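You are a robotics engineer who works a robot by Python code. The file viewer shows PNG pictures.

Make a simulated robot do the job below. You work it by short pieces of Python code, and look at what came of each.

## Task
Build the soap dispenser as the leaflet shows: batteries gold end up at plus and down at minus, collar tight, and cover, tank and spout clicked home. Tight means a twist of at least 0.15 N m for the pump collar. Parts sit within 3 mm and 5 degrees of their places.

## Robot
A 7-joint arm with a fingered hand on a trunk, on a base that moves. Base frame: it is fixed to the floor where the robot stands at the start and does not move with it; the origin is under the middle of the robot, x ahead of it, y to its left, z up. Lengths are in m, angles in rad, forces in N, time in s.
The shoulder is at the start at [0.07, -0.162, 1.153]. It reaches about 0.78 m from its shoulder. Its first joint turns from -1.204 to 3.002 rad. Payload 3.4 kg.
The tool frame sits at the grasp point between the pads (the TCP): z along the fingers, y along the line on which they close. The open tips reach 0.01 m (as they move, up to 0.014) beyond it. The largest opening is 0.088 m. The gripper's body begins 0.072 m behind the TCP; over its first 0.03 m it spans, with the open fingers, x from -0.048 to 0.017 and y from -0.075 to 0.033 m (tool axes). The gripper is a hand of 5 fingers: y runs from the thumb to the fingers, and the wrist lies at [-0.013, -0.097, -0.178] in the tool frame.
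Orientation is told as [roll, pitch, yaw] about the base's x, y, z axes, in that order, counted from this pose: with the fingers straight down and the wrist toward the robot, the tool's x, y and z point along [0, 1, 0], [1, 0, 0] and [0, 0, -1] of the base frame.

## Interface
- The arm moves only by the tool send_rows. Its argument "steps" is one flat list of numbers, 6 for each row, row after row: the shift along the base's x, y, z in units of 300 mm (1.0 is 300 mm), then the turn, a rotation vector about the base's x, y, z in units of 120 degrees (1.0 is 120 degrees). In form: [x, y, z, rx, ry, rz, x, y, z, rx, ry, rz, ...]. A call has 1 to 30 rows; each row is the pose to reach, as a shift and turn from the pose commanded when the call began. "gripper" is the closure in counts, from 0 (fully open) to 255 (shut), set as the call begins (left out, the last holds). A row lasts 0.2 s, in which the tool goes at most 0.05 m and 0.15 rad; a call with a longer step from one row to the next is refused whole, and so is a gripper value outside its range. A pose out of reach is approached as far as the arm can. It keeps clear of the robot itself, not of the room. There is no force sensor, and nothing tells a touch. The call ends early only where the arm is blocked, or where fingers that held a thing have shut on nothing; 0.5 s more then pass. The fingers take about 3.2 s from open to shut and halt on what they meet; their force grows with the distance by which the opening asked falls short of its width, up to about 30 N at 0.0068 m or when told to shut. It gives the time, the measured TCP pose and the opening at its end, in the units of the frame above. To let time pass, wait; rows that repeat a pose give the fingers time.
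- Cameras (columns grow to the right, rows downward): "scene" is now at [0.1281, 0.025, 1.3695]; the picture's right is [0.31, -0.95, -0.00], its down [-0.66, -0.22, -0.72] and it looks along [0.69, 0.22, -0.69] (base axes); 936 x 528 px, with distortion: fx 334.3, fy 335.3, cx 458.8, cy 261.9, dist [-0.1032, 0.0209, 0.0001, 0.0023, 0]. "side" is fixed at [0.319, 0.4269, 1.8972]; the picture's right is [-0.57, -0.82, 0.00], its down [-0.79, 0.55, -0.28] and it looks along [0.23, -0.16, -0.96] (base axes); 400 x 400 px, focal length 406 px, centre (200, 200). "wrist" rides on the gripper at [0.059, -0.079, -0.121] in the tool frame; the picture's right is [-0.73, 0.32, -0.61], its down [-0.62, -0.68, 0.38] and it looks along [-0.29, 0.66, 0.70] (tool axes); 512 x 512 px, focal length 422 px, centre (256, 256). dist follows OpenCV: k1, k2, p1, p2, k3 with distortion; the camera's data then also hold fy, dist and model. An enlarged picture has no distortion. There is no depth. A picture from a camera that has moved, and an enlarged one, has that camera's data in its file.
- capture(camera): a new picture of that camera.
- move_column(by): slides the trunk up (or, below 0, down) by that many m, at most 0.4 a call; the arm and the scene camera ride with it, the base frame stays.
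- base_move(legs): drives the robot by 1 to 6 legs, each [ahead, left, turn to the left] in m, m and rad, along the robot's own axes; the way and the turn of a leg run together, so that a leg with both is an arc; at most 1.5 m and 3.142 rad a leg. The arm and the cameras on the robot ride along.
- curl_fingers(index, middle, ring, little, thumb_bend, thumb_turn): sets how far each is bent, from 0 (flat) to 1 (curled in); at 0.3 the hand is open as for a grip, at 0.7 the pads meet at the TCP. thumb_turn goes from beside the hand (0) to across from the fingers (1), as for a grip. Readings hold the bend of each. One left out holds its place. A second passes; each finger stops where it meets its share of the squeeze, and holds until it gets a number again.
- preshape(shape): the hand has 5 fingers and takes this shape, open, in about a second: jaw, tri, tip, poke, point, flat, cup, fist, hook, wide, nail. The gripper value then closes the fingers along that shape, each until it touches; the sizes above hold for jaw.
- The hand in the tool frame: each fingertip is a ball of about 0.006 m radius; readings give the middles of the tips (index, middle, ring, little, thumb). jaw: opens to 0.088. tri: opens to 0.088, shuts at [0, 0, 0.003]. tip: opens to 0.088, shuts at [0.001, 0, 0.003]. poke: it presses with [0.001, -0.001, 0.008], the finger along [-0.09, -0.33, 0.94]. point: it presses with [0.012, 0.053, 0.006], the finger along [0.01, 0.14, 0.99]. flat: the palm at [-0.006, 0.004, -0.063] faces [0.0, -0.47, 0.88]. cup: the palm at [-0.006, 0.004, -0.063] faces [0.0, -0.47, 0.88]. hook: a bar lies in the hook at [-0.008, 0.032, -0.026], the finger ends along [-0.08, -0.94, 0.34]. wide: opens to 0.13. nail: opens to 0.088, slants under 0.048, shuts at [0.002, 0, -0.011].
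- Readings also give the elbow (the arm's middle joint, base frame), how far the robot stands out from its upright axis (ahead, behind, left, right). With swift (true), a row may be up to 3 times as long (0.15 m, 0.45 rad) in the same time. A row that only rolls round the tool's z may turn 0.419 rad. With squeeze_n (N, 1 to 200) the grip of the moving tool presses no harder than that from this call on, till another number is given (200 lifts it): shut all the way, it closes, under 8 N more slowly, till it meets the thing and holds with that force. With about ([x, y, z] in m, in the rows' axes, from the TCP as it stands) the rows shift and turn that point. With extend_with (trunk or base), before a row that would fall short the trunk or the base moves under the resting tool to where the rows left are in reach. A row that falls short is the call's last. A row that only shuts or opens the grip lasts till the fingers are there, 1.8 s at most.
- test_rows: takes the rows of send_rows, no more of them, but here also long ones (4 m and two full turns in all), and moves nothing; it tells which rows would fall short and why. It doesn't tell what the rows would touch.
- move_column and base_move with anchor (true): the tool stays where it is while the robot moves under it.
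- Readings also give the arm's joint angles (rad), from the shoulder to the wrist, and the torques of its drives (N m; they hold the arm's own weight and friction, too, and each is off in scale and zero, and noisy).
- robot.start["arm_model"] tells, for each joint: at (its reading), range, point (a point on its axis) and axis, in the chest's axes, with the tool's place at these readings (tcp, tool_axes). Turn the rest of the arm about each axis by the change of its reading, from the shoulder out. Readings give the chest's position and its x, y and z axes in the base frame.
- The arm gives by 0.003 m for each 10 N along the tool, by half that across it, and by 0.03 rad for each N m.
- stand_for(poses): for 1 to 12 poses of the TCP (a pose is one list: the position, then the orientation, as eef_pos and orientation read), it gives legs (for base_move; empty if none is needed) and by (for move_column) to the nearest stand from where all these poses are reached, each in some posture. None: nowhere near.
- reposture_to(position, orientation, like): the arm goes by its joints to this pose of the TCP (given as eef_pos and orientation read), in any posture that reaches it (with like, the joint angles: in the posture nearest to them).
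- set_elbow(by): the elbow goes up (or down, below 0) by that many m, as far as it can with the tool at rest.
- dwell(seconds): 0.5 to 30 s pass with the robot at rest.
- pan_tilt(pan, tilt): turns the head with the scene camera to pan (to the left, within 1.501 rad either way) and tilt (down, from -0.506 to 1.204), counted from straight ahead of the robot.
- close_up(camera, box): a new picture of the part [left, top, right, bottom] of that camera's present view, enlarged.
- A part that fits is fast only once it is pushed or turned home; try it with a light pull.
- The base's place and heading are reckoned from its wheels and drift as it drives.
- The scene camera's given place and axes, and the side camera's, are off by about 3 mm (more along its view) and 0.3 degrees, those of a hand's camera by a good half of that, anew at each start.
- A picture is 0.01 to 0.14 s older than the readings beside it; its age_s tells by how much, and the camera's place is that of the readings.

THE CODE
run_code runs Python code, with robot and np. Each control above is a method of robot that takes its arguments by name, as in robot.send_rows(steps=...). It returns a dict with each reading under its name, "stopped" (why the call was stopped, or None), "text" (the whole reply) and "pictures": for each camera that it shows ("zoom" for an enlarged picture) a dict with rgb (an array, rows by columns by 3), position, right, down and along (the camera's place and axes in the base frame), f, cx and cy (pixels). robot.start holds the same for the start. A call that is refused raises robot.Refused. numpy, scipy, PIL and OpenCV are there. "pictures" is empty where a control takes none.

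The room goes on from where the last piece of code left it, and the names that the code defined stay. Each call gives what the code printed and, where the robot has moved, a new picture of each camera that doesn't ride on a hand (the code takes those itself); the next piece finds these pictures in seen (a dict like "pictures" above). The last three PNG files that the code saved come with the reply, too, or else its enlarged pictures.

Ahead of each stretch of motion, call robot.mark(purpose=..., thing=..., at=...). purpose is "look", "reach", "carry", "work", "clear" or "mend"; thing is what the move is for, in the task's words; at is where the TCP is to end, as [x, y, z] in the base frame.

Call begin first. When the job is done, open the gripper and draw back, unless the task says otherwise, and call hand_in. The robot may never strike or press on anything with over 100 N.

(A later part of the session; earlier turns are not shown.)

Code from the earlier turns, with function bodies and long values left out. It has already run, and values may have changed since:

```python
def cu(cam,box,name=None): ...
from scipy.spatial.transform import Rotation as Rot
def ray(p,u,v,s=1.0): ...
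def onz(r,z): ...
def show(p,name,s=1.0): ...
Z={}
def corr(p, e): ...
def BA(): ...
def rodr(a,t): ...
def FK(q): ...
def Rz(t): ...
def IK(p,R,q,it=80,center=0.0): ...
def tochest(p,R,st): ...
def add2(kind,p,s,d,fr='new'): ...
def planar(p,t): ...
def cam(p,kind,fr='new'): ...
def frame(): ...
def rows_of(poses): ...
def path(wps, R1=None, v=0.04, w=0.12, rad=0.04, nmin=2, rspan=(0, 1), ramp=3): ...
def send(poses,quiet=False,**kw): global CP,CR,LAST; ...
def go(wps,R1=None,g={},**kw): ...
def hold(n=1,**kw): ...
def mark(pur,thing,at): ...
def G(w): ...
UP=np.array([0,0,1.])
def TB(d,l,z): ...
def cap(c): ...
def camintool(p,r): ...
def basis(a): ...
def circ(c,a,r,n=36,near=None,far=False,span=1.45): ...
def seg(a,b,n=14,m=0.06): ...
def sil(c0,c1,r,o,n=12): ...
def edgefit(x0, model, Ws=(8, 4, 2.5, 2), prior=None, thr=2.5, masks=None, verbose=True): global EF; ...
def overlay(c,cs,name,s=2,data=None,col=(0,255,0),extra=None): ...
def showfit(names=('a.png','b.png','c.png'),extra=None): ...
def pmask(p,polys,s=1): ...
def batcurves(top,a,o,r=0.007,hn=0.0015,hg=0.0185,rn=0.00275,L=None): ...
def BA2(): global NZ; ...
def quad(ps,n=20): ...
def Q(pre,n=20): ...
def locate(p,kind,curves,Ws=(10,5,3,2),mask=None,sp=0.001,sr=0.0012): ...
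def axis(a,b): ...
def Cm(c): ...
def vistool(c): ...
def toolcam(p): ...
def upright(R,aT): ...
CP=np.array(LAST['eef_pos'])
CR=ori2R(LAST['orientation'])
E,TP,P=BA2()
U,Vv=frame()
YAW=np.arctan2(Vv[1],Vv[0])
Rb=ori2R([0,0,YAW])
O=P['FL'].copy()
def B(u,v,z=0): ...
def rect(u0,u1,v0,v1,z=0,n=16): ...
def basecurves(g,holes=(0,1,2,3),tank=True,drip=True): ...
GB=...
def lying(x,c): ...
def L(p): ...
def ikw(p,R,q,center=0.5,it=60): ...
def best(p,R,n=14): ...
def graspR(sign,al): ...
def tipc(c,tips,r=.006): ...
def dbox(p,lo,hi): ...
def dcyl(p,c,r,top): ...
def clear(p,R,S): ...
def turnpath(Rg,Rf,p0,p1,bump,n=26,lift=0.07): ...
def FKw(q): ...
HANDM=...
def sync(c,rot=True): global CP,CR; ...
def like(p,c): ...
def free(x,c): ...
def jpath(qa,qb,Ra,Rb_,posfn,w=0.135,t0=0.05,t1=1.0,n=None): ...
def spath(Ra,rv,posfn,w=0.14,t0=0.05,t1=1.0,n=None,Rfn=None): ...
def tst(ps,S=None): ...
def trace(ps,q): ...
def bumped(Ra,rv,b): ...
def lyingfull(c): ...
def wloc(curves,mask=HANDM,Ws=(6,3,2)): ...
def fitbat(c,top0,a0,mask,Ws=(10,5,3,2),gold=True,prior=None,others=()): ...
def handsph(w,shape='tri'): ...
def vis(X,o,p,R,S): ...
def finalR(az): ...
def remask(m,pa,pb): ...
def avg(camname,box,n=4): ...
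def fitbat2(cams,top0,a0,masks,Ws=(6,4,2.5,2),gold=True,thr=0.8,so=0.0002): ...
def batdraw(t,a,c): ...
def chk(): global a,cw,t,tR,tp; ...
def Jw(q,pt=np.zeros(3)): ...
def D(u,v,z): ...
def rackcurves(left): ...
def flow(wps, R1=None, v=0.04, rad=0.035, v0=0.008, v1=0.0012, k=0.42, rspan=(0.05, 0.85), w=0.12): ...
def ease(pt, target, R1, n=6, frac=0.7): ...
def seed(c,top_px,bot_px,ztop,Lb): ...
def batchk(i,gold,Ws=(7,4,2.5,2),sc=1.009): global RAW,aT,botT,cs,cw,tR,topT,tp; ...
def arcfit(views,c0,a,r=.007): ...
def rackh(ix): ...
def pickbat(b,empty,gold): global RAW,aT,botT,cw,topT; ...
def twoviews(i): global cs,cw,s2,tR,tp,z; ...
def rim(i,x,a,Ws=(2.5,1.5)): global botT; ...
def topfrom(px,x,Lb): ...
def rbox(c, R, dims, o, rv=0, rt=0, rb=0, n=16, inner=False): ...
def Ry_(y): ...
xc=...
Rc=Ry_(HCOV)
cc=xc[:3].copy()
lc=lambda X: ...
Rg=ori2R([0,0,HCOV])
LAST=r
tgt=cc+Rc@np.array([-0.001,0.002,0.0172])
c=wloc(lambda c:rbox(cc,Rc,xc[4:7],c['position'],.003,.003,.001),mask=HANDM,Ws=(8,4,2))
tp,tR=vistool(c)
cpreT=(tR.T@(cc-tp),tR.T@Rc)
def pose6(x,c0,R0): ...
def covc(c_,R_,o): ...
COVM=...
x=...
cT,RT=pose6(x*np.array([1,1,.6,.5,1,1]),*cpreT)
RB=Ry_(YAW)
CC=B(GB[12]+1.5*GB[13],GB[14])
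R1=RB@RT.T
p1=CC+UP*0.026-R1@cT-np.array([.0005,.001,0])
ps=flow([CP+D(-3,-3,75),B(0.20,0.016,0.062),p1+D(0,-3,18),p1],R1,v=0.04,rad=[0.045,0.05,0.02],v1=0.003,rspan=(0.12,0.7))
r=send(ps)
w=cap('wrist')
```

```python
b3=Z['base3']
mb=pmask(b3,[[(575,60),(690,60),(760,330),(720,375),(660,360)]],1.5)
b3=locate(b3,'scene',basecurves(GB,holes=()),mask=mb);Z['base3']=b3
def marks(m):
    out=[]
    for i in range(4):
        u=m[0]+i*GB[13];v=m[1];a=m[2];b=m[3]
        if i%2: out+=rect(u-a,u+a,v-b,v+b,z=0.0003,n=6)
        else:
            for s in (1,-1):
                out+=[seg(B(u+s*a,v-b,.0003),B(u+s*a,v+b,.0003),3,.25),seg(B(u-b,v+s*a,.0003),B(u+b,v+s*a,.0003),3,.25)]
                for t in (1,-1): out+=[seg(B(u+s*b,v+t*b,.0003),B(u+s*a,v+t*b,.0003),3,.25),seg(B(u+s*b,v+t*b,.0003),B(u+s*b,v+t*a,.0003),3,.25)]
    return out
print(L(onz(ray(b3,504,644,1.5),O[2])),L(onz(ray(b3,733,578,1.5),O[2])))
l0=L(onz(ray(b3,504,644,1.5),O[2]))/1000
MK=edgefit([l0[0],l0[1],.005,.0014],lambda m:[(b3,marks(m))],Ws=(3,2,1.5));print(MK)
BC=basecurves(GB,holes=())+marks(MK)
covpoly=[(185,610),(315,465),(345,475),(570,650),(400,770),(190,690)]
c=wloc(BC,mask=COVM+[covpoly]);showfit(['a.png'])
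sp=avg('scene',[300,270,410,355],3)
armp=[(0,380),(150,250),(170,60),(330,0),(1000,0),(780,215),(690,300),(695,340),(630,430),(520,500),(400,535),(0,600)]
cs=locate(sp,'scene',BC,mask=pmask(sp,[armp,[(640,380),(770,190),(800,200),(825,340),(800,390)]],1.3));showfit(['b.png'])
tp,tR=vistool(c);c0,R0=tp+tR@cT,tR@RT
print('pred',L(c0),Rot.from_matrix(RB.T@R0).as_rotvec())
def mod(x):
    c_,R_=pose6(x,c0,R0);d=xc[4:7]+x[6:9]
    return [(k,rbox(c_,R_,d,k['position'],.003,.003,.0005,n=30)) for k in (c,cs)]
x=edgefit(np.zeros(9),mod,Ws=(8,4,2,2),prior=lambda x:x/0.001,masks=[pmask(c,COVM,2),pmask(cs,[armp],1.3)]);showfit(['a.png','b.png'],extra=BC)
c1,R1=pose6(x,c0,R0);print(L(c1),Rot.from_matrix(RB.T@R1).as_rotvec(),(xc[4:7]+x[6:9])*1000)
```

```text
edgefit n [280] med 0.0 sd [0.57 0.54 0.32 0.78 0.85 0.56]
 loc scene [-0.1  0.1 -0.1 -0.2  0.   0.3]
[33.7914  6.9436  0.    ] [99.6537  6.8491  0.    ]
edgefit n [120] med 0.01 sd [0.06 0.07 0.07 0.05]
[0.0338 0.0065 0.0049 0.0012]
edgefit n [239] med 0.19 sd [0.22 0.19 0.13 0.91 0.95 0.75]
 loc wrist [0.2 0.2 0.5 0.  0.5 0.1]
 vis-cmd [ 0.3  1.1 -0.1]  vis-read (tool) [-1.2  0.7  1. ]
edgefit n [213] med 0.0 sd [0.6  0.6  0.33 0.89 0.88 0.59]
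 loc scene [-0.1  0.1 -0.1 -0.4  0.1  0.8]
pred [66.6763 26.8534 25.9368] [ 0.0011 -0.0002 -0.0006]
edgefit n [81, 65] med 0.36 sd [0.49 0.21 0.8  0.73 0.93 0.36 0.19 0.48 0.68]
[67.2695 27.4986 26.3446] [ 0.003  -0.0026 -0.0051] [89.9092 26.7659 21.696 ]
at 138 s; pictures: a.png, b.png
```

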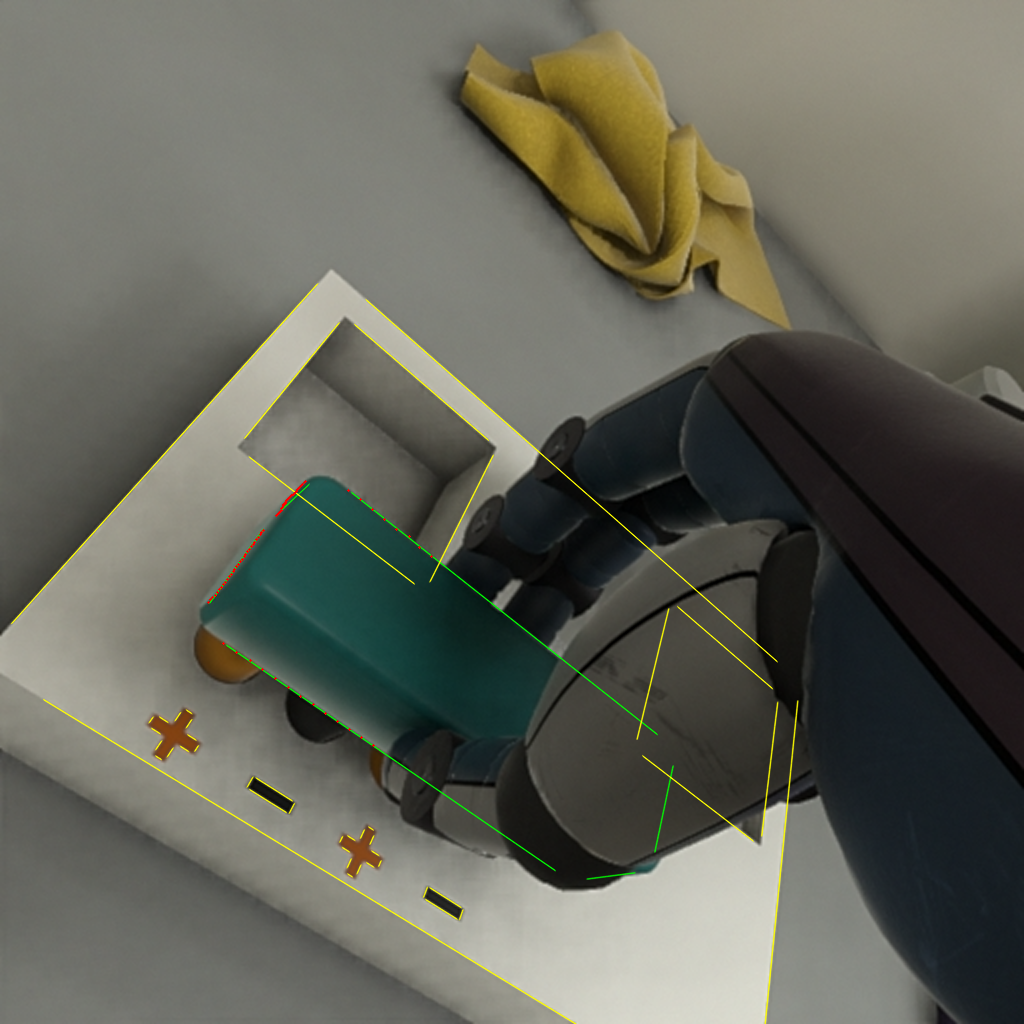

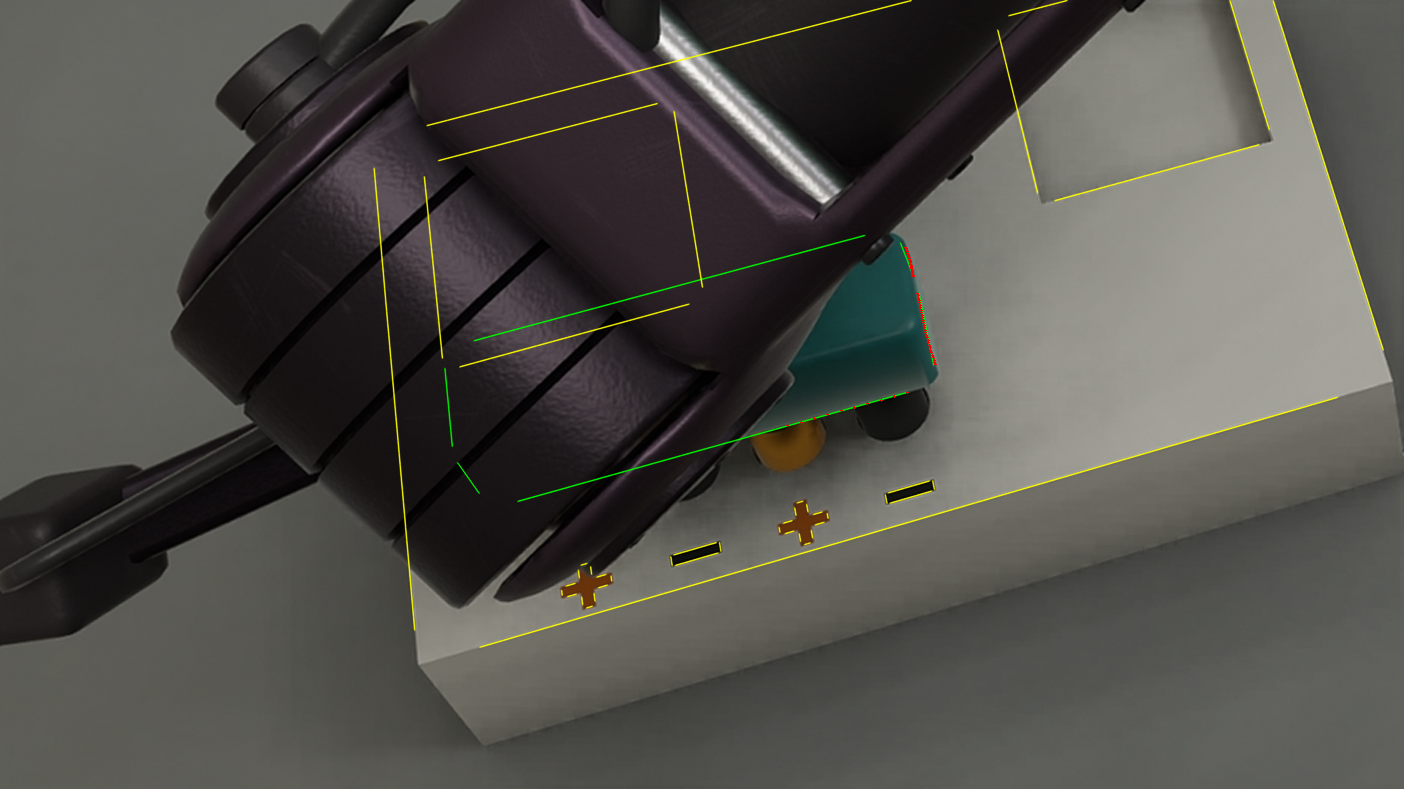

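```python
def force(r1,r0,pt=np.zeros(3)):
    J=Jw(r1['joint angles'],pt);dt=np.array(r1['joint torques'])-np.array(r0['joint torques'])
    sg=np.array([.5,.5,.25,.25,.06,.06,.04]);A=np.vstack([J.T/sg[:,None],np.diag([0,0,0,1/.1,1/.1,1/.3])]);b=np.concatenate([-dt/sg,np.zeros(6)])
    return np.linalg.lstsq(A,b,rcond=None)[0].round(2)
sync(c);r0=LAST
ps=ease(cT,CC+D(0,-0.2,5),RB@RT.T,n=7,frac=0.35)
r=send(ps);print(force(r,r0),r['fingertips'])
def covchk():
    global c,cs
    c=wloc(BC,mask=COVM+[covpoly]);tp,tR=vistool(c);c0,R0=tp+tR@cT,tR@RT
    print('pred',L(c0),Rot.from_matrix(RB.T@R0).as_rotvec())
    seat=lambda k:rbox(CC,RB,xc[4:7],k['position'],.003,.003,.0005)
    overlay(c,rbox(c0,R0,xc[4:7],c['position'],.003,.003,.0005),'a.png',2,extra=seat(c))
    cs=locate(avg('scene',[300,270,410,355],3),'scene',BC,mask=pmask(sp,[armp,[(560,440),(760,170),(880,170),(825,340),(825,390)]],1.3))
    overlay(cs,rbox(c0,R0,xc[4:7],cs['position'],.003,.003,.0005),'b.png',1.5,extra=seat(cs))
covchk()
```

```text
sync mm [ 0.3  1.1 -0.1] [ 0.0002 -0.0011 -0.0006]
t 139.2 cmd [0.4682 0.6307 0.9128] err mm [-1.3  0.1  1.3] rot [2.604 1.756 0.023] w 0.0222 tq [12.14, 0.15, 3.69, 0.22, -0.56, -0.2, 0.06]
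[ 0.08  0.18 -0.58 -0.03 -0.02  0.02] [[0.0073, 0.016, 0.0036], [-0.0069, 0.0166, 0.0026], [-0.021, -0.0041, -0.0547], [-0.0305, -0.0046, -0.0596], [-0.0004, -0.0171, 0.0029]]
edgefit n [176] med 0.23 sd [0.21 0.18 0.15 0.92 1.   0.76]
 loc wrist [-0.2 -1.  -0.8  0.3  0.7  0.1]
 vis-cmd [-0.7 -0.6  0.2]  vis-read (tool) [-0.8  0.3  1.1]
pred [67.1118 25.9812  5.2221] [ 0.0004 -0.0005  0.0001]
edgefit n [168] med 0.18 sd [0.61 0.6  0.4  0.89 0.89 0.73]
 loc scene [-0.2  0.1  0.  -0.4  0.2  0.6]
at 139 s; pictures: scene, side, a.png, b.png
```

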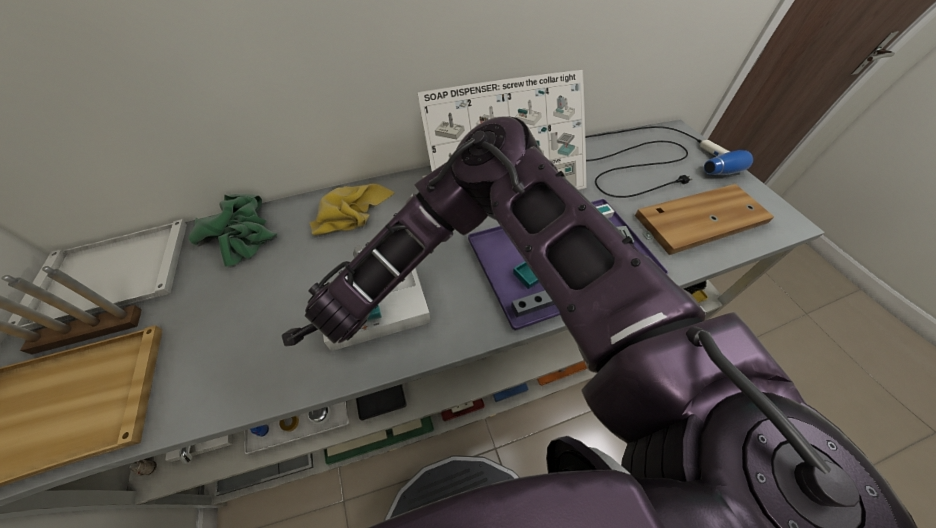

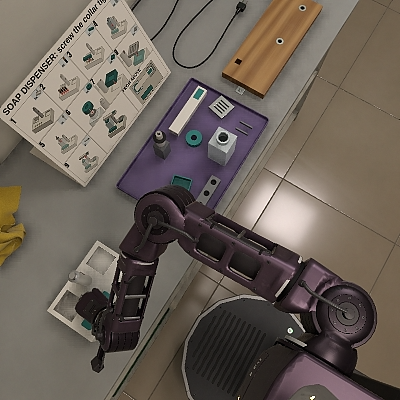

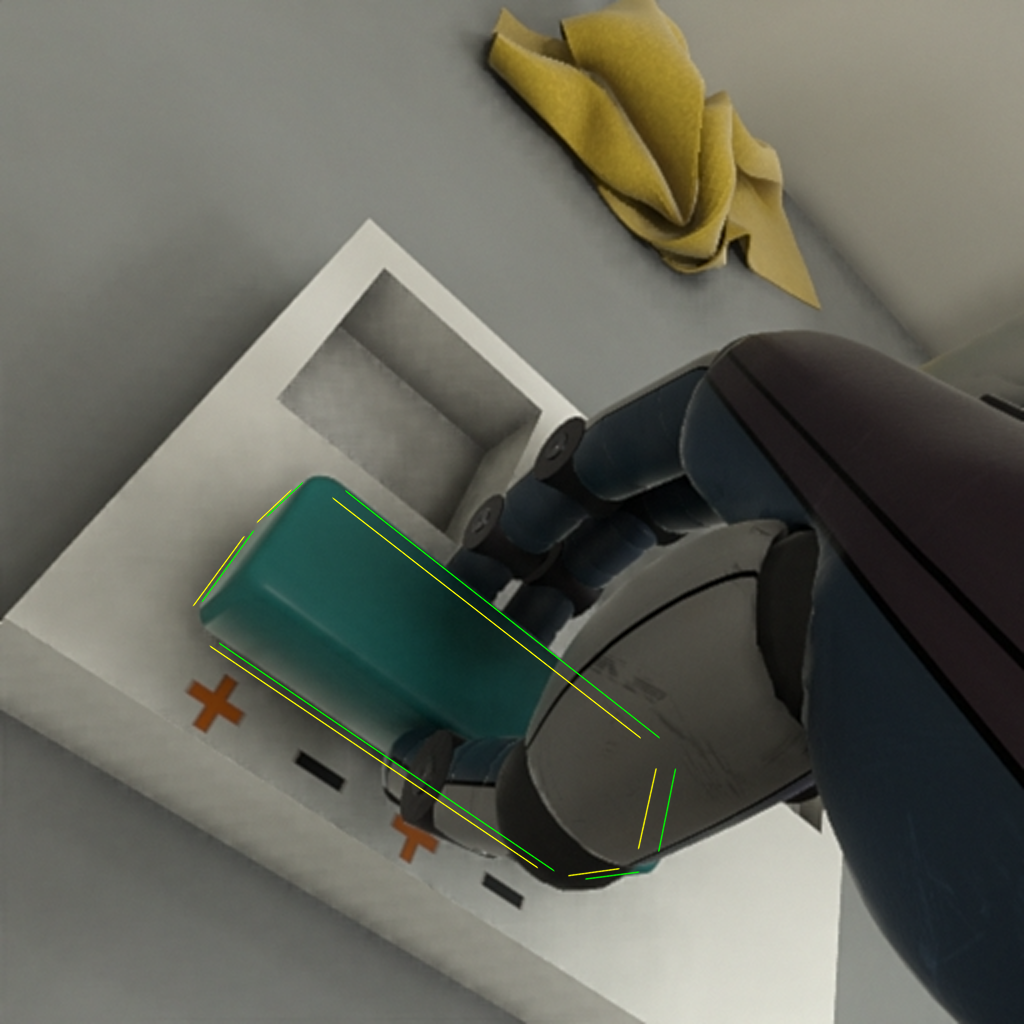

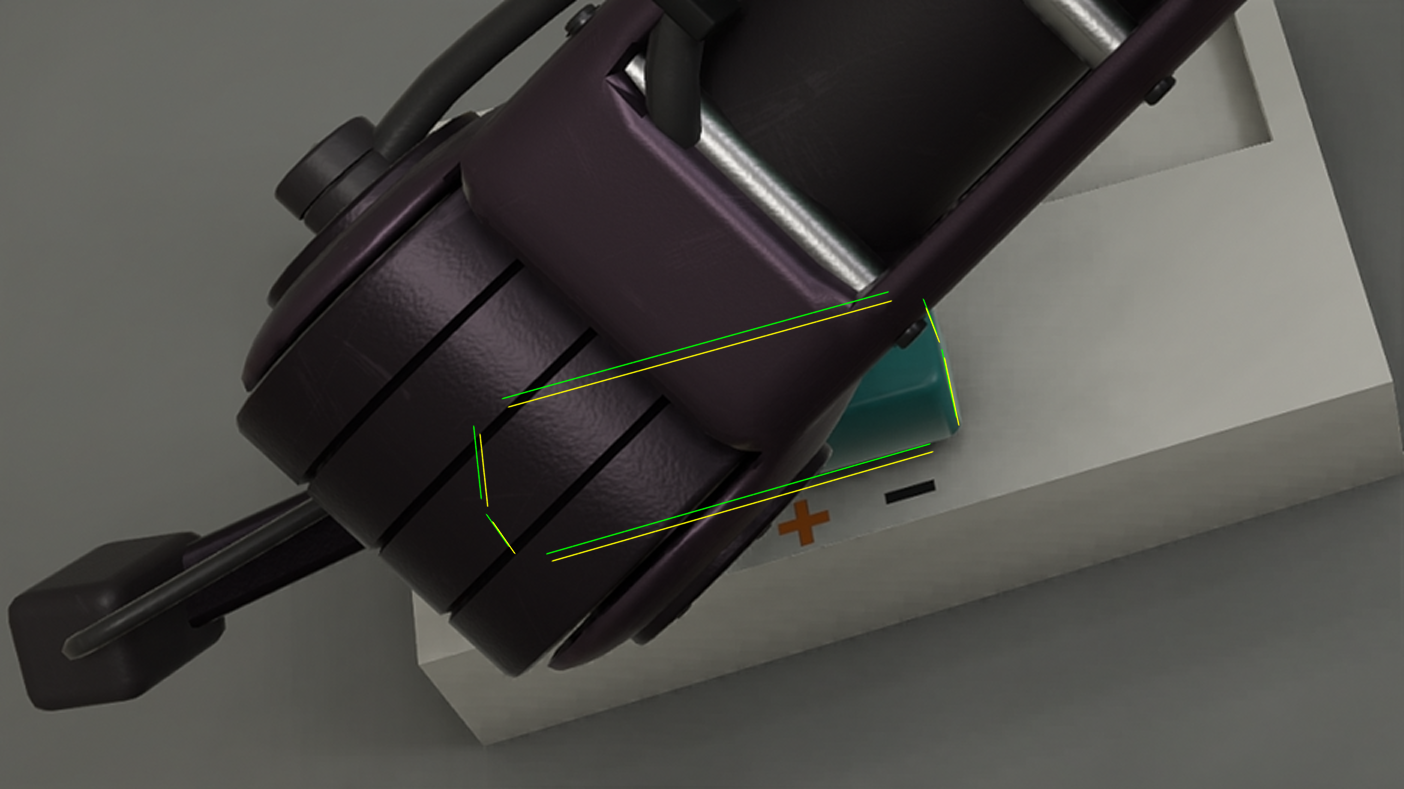

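```python
import types
used=set()
def names(co):
    s=set(co.co_names)
    for k in co.co_consts:
        if isinstance(k,types.CodeType): s|=names(k)
    return s
for n_,f_ in list(globals().items()):
    if isinstance(f_,types.FunctionType) and f_.__globals__ is globals():
        for k in names(f_.__code__):
            if k in globals() and not callable(globals()[k]) and not isinstance(globals()[k],types.ModuleType): used.add((k,n_))
dd={}
for k,n_ in used: dd.setdefault(k,[]).append(n_)
print(dd)
```

```text
{'sign': ['edgefit'], 'CH': ['ikw', 'FKw'], 'Vv': ['finalR', 'clear', 'D', 'L', 'batchk', 'chk', 'Jw', 'B'], 'CP': ['path', 'flow', 'sync', 'hold', 'pickbat', 'send', 'rows_of', 'ease', 'wloc'], 'robot': ['tst', 'cap', 'send', 'cu', 'mark'], 'Rc': ['lc'], 'T': ['IK', 'FKw', 'rbox', 'R2ori', 'pickbat', 'edgefit', 'vis', 'rim', 'camintool', 'covchk', 'batchk', 'chk', 'rows_of', 'Jw', 'ease', 'corr', 'jpath', 'spath', 'path', 'send', 'flow', 'clear', 'vistool', 'force', 'sync', 'turnpath', 'lc', 'wloc', 'twoviews'], 'CC': ['covchk'], 'U': ['B', 'batchk', 'chk', 'finalR', 'Jw', 'D', 'clear', 'L'], 'EF': ['batchk', 'edgefit', 'showfit'], 'cs': ['covchk', 'batchk', 'twoviews', 'mod'], 'GB': ['marks', 'twoviews', 'rim', 'chk', 'batchk'], 'AX': ['FK'], 'UP': ['upright', 'rackcurves', 'batchk', 'Jw', 'bumped', 'B', 'basecurves', 'rackh', 'turnpath', 'twoviews', 'D', 'graspR', 'TB', 'pickbat'], 'armp': ['covchk'], 'TIPM': ['twoviews', 'pickbat', 'batchk'], 'QR': ['IK', 'best'], 'MT': ['pickbat', 'batchk'], 'c': ['mod', 'covchk'], 'O': ['clear', 'L', 'B'], 'eb': ['TB', 'tochest'], 'seen': ['batchk', 'twoviews'], 'RB': ['covchk'], 'x': ['BA2', 'edgefit', 'arcfit', 'BA'], 'CAL': ['wloc'], 'xc': ['covc', 'mod', 'covchk'], 'CR': ['finalR', 'ease', 'path', 'send', 'rows_of',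 'sync', 'hold', 'flow'], 'cw': ['batchk', 'chk', 'pickbat', 'twoviews'], 'E': ['locate', 'cam'], 'sp': ['covchk'], 'WC': ['vistool', 'toolcam', 'batchk'], 'NZ': ['BA2', 'cam'], 'OB': ['add2', 'BA2'], 'HC': ['ikw', 'Jw', 'FKw'], 'c0': ['mod'], 'LOG': ['send'], 'RAW': ['pickbat', 'batchk'], 'tR': ['twoviews', 'rim', 'batchk', 'chk'], 'R0': ['ori2R', 'R2ori', 'mod'], 'botT': ['rim', 'chk', 'pickbat', 'batchk'], 'ZT': ['lying', 'clear'], 'covpoly': ['covchk'], 'BC': ['covchk'], 'RH': ['rackh'], 's2': ['twoviews', 'rim'], 'z': ['topfrom', 'twoviews', 'rim'], 'el': ['TB', 'tochest'], 'TP': ['cam'], 'tp': ['twoviews', 'rim', 'batchk', 'chk'], 'mki': ['chk'], 'cc': ['lc'], 'TA': ['FK'], 'aT': ['batchk', 'chk', 'pickbat'], 'LA': ['lyingfull', 'graspR'], 'RT': ['covchk'], 'COVM': ['covchk'], 'cT': ['covchk'], 'q0': ['FK'], 'KINDS': ['BA', 'BA2'], 'Rb': ['pickbat'], 'HOLE': ['twoviews', 'rim', 'chk', 'pickbat', 'batchk'], 'SIDE': ['chk'], 'NAILM': ['chk'], 'MN': ['chk'], 'LAST': ['best', 'send', 'wloc'], 'P': ['frame', 'Q', 'pickbat', 'rackcurves'], 't': ['chk'], 'a': ['chk'], 'topT': ['pickbat', 'batchk', 'chk'], 'Z': ['chk'], 'T_REF': ['chk'], 'GT': ['pickbat'], 'a5': ['finalR'], 'OBS': ['BA', 'add'], 'AM': ['FK'], 'PT': ['FK'], 'LT': ['lyingfull']}
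at 139 s; pictures: none, as the robot has not moved
```

```python
RNEUTRAL=np.array([[0,1,0],[1,0,0],[0,0,-1.]])
def ori2R(o): return Rot.from_euler('xyz',o).as_matrix()@RNEUTRAL
def R2ori(R): return Rot.from_matrix(R@RNEUTRAL.T).as_euler('xyz')
assert np.allclose(ori2R([0,0,YAW]),Rb)
sync(c);rfree=LAST
tg=CC+D(-0.1,-0.6,-6.5)
mark('work','cover',CC-CR@cT)
r=send(ease(cT,tg,RB@RT.T,n=7,frac=0.35),squeeze_n=25);print(force(r,rfree),r['fingertips'])
covchk()
```

```text
sync mm [-0.7 -0.6  0.2] [-0.0003 -0.0006  0.0001]
t 141.1 cmd [0.4678 0.6307 0.9013] err mm [-0.2  0.7  6.4] rot [ 0.004 -0.002 -0.001] w 0.0227 tq [8.05, -0.26, 1.14, 0.49, 0.42, 0.15, -0.08]
[-0.49  0.65  9.52  0.02  0.05  0.  ] [[0.0073, 0.016, 0.0036], [-0.0062, 0.016, 0.0035], [-0.021, -0.0041, -0.0547], [-0.0305, -0.0046, -0.0596], [-0.0004, -0.0171, 0.0029]]
edgefit n [155] med 0.22 sd [0.22 0.17 0.16 0.93 1.03 0.77]
 loc wrist [-0.4 -0.1 -0.5  0.5  0.2  0.4]
 vis-cmd [0.4 0.3 4.6]  vis-read (tool) [-0.6  0.3  1.8]
pred [66.565  26.9297 -1.9176] [ 0.005   0.0015 -0.0011]
edgefit n [164] med 0.22 sd [0.61 0.61 0.47 0.9  0.89 0.74]
 loc scene [-0.1  0.1 -0.1 -0.3  0.2  0.6]
at 141 s; pictures: scene, side, a.png, b.png
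```

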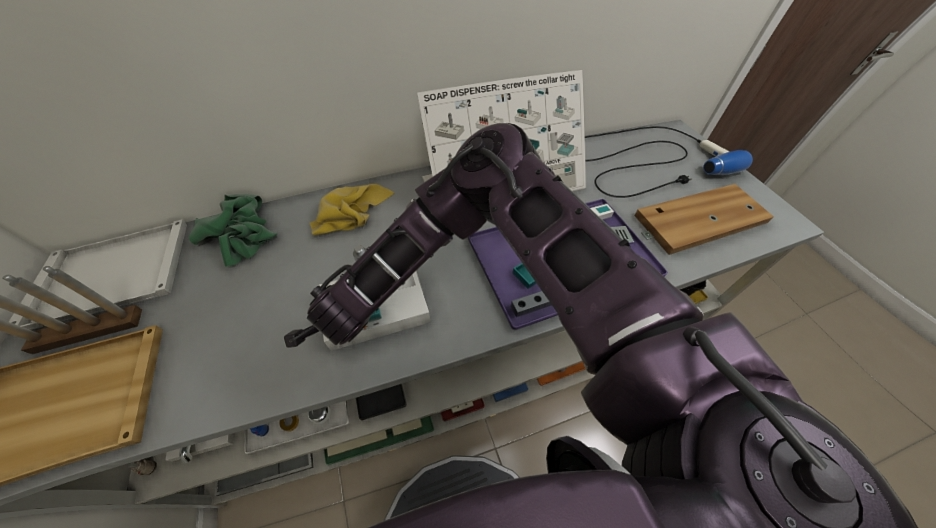

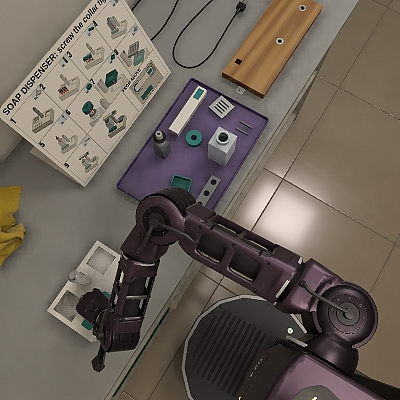

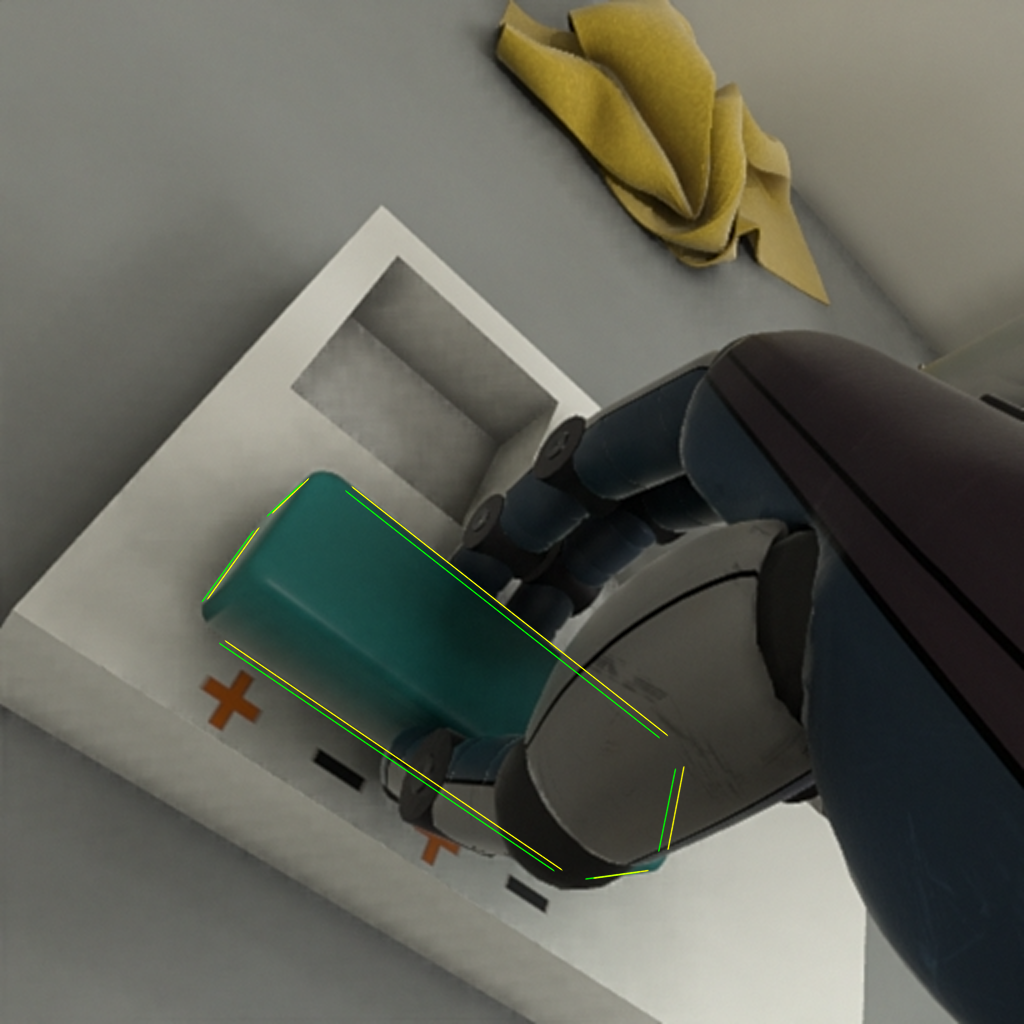

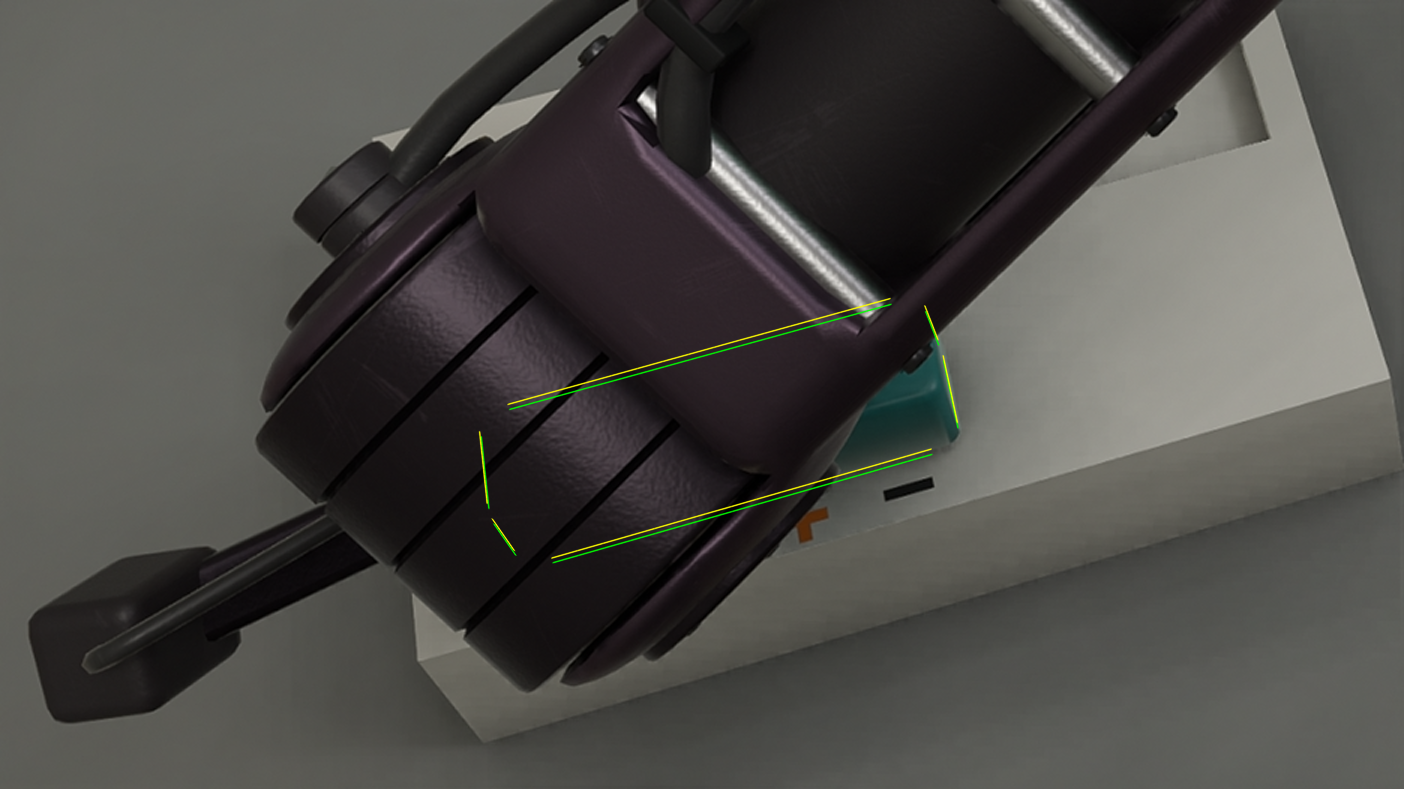

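```python
def covfit():
    f=lambda y:[(k,rbox(CC+UP*y[0],RB,xc[4:7],k['position'],.003,.003,.0005,n=30)[:1]) for k in (c,)]
    y=edgefit([0.],f,Ws=(5,3,2),masks=[pmask(c,COVM,2)]);print('cover z by back edge',y*1000)
covfit()
r=send([(CP-UP*d,CR) for d in (.002,.0045,.0065)]);print(force(r,rfree),r['fingertips'])
covchk();covfit()
```

```text
edgefit n [8] med 0.24 sd [0.23]
cover z by back edge [-0.0415]
t 142.2 cmd [0.4678 0.6307 0.8948] err mm [-0.2  0.5 10.8] rot [ 0.008 -0.008 -0.   ] w 0.0229 tq [3.58, 0.22, -1.26, 0.76, 1.36, 0.6, -0.14]
[-0.49  0.9  19.62  0.05  0.06  0.04] [[0.0066, 0.0161, 0.0032], [-0.0067, 0.0164, 0.0023], [-0.021, -0.0041, -0.0547], [-0.0305, -0.0046, -0.0596], [-0.0004, -0.0171, 0.0029]]
edgefit n [153] med 0.22 sd [0.22 0.17 0.16 0.93 1.04 0.78]
 loc wrist [-0.5  0.3  0.3 -0.2  0.3  0.3]
 vis-cmd [0.3 0.7 9.3]  vis-read (tool) [-0.   0.4  1.5]
pred [66.158  27.0966 -3.6956] [ 0.0109  0.003  -0.    ]
edgefit n [148] med 0.23 sd [0.62 0.61 0.46 0.91 0.89 0.78]
 loc scene [-0.1  0.  -0.5 -0.4  0.1  0.8]
edgefit n [8] med 0.21 sd [0.22]
cover z by back edge [-0.1327]
at 142 s; pictures: scene, side, a.png, b.png
```

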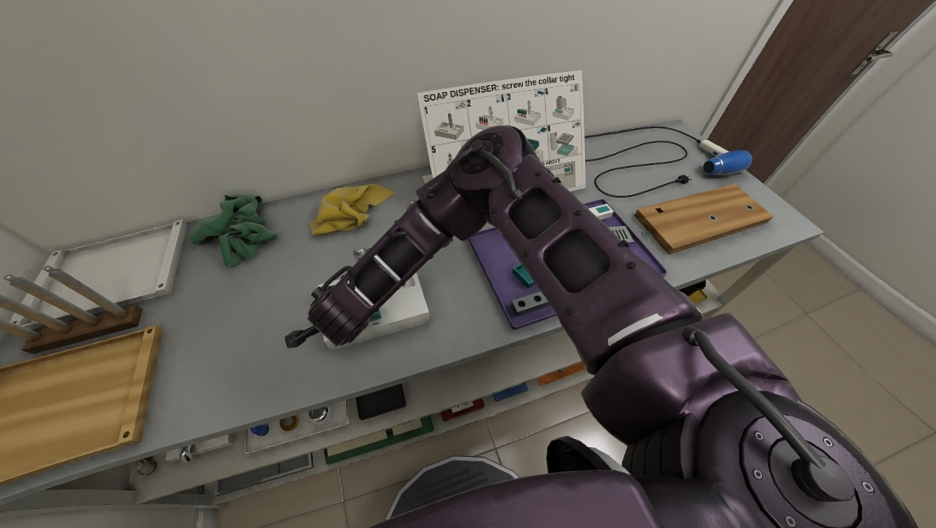

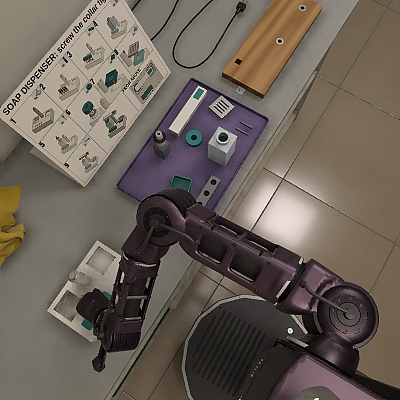

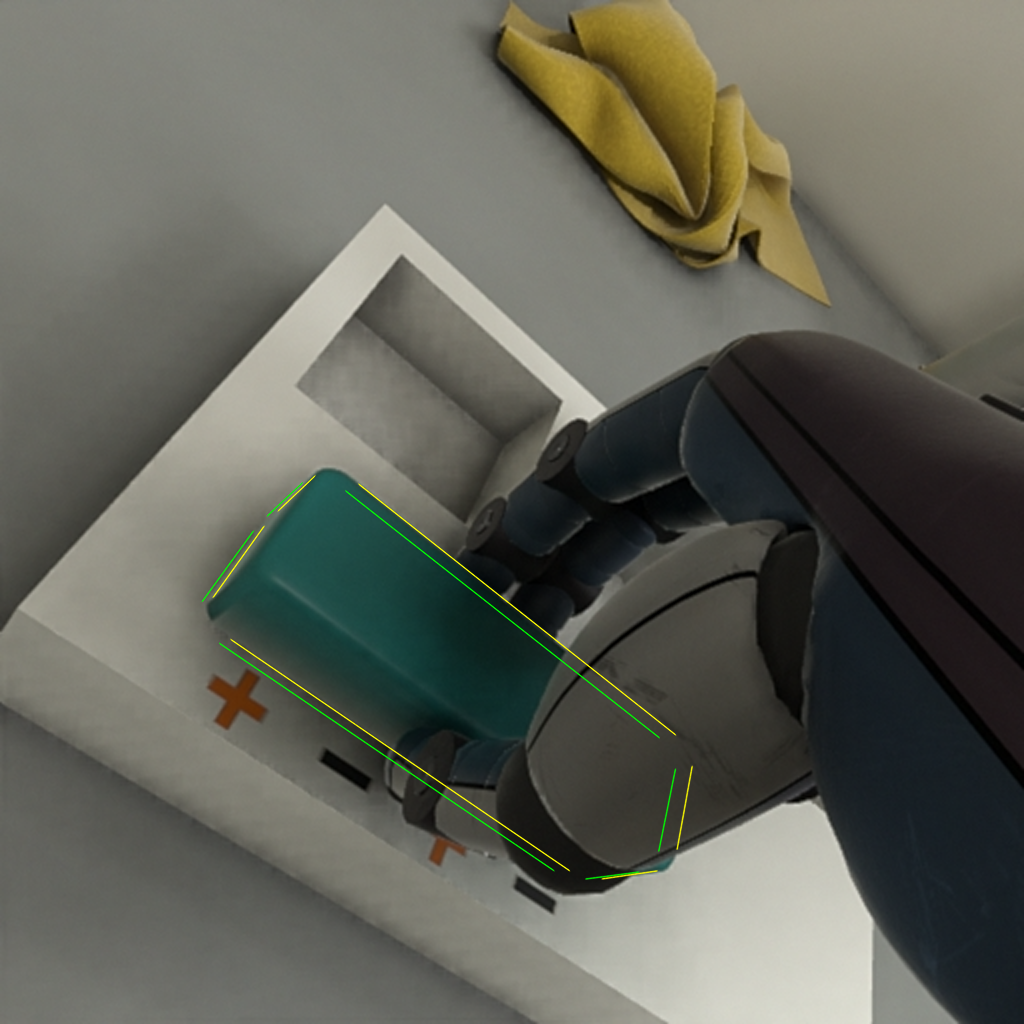

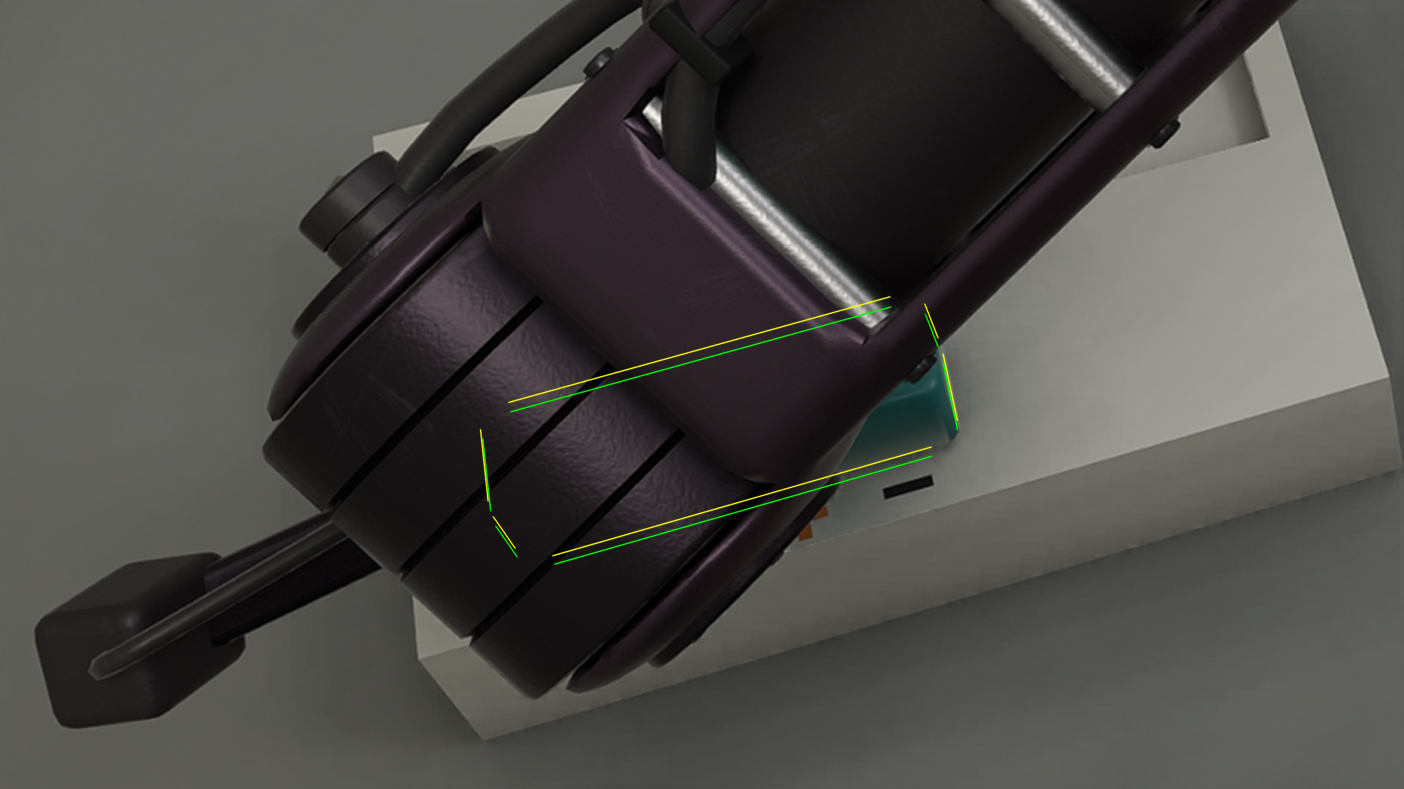

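```python
r=send([(CP+UP*d,CR) for d in (.004,.009,.0125,.0148)]);print(force(r,rfree),r['fingertips'])
covchk();covfit()
```

```text
t 143.5 cmd [0.4678 0.6307 0.9096] err mm [-0.9  1.3 -3.3] rot [-0.002 -0.     0.002] w 0.0206 tq [13.62, 0.52, 4.36, -0.15, -0.76, -0.64, 0.05]
[-1.32 -0.07 -4.14  0.01  0.02  0.02] [[0.0071, 0.0164, 0.0027], [-0.0076, 0.0178, 0.0033], [-0.021, -0.0041, -0.0547], [-0.0305, -0.0046, -0.0596], [-0.0004, -0.0171, 0.0029]]
edgefit n [158] med 0.22 sd [0.22 0.17 0.16 0.92 1.04 0.77]
 loc wrist [-0.7 -0.7 -0.6 -0.   0.4  0.3]
 vis-cmd [ 0.3  0.4 -2.5]  vis-read (tool) [-1.3  0.7 -0.8]
pred [66.5163 26.791  -0.6961] [ 0.0006 -0.0011  0.001 ]
edgefit n [162] med 0.22 sd [0.61 0.61 0.42 0.9  0.89 0.73]
 loc scene [-0.1  0.1 -0.3 -0.4  0.2  0.8]
edgefit n [8] med 0.24 sd [0.23]
cover z by back edge [-0.0623]
at 143 s; pictures: scene, side, a.png, b.png
```

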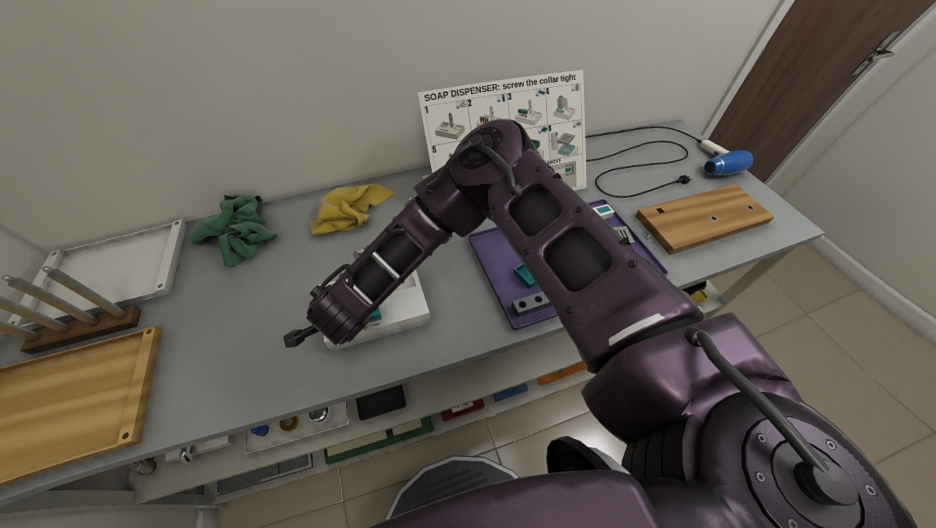

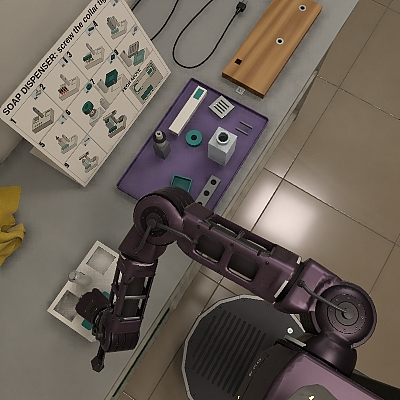

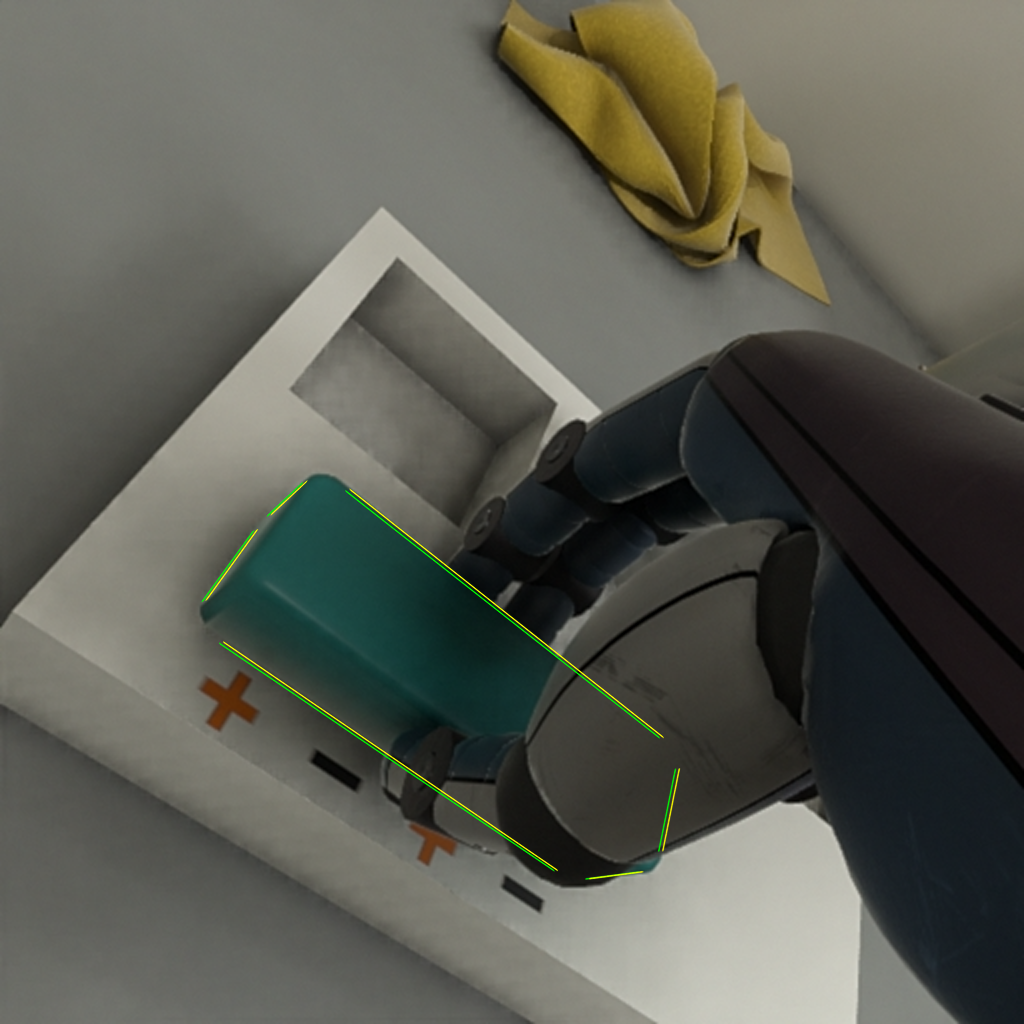

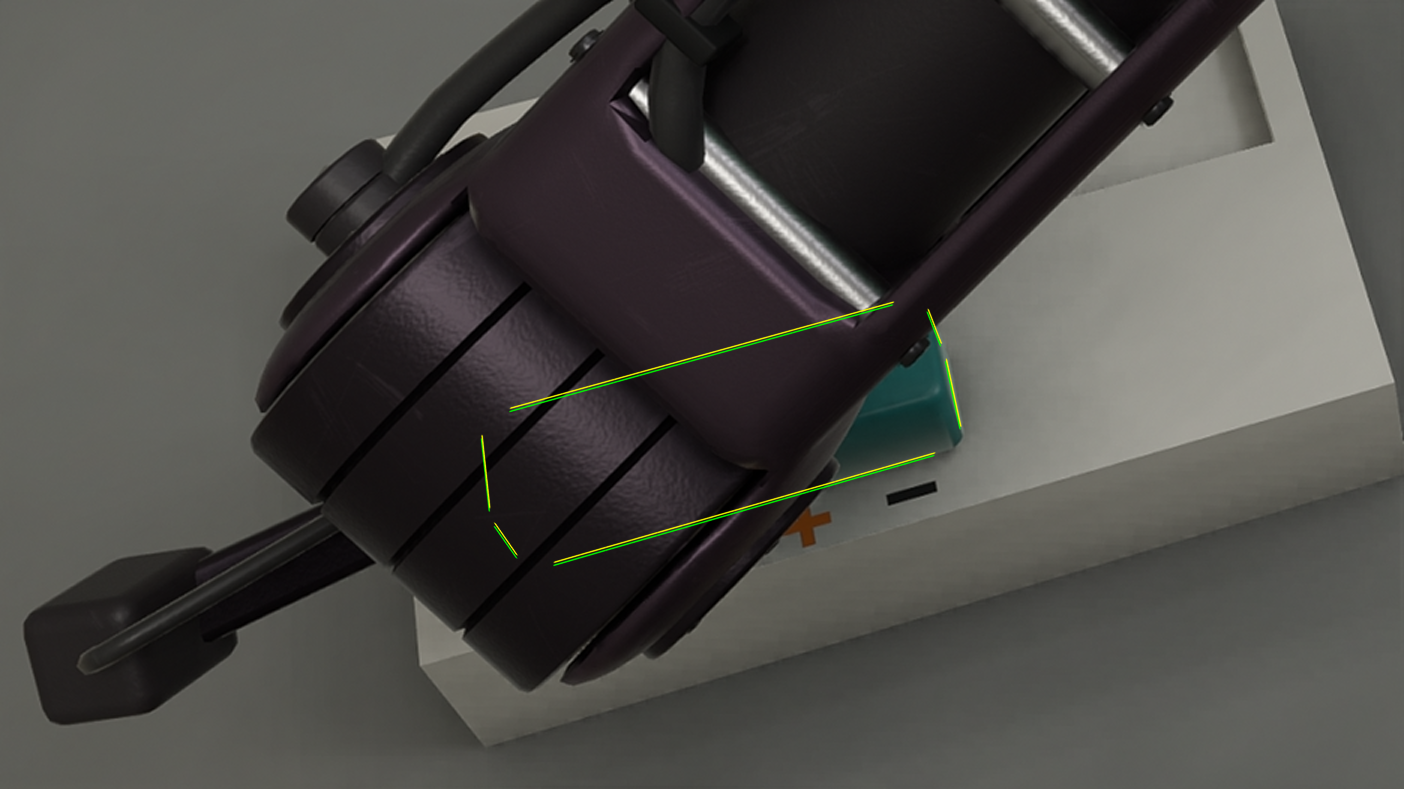

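```python
t4=cam(Z['tank4'],'scene');s4=Z['side4'];t0_=cam(Z['tank_sc'],'scene','old')
kc=np.mean([P[k] for k in('kFL','kFR','kBR','kBL')],0);print(kc,P['neck'])
def tankc(c_,R_,d,o,n=24):
    top=c_+R_[:,2]*d[1]
    return rbox(c_,R_,[d[0],d[0],d[1]],o,.0005,.0005,.0005,n=n)+[circ(top+R_[:,2]*d[2],R_[:,2],d[3],40),circ(top+R_[:,2]*d[2],R_[:,2],d[4],40)]
cams_=[t4,s4,t0_]
def mod(x):
    out=[]
    for i,k in enumerate(cams_):
        k=corr(k,np.concatenate([x[9+3*i:12+3*i],np.zeros(3)]))
        out.append((k,tankc(x[:3],Ry_(x[3]*20),x[4:9],k['position'])))
    return out
x0=np.array([kc[0],kc[1],0.853,0.43/20,.054,.096,.015,.0125,.016]+[0]*9)
xt=edgefit(x0,mod,Ws=(8,5,3,2),prior=lambda x:np.concatenate([x[9:]/.0007,[(x[2]-.8526)/.0005]]),thr=1.2);showfit()
print(xt[:3],xt[3]*20,xt[4:9]*1000,xt[9:]*1000)
```

```text
[0.6429 0.147  0.9495] [0.6429 0.1472 0.9646]
edgefit n [208, 127, 209] med 0.05 sd [0.55 0.42 0.46 0.08 0.07 0.15 0.09 0.04 0.08 0.45 0.4  0.53 0.44 0.45 0.68 0.44 0.37 0.55]
[0.6433 0.1468 0.8527] 0.4266955717943685 [54.0197 96.8844 13.5883 12.3765 15.6071] [-0.0873  0.437  -0.1288 -0.2943 -0.0826  0.0216  0.2946 -0.0478  0.1041]
at 143 s; pictures: a.png, b.png, c.png
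```

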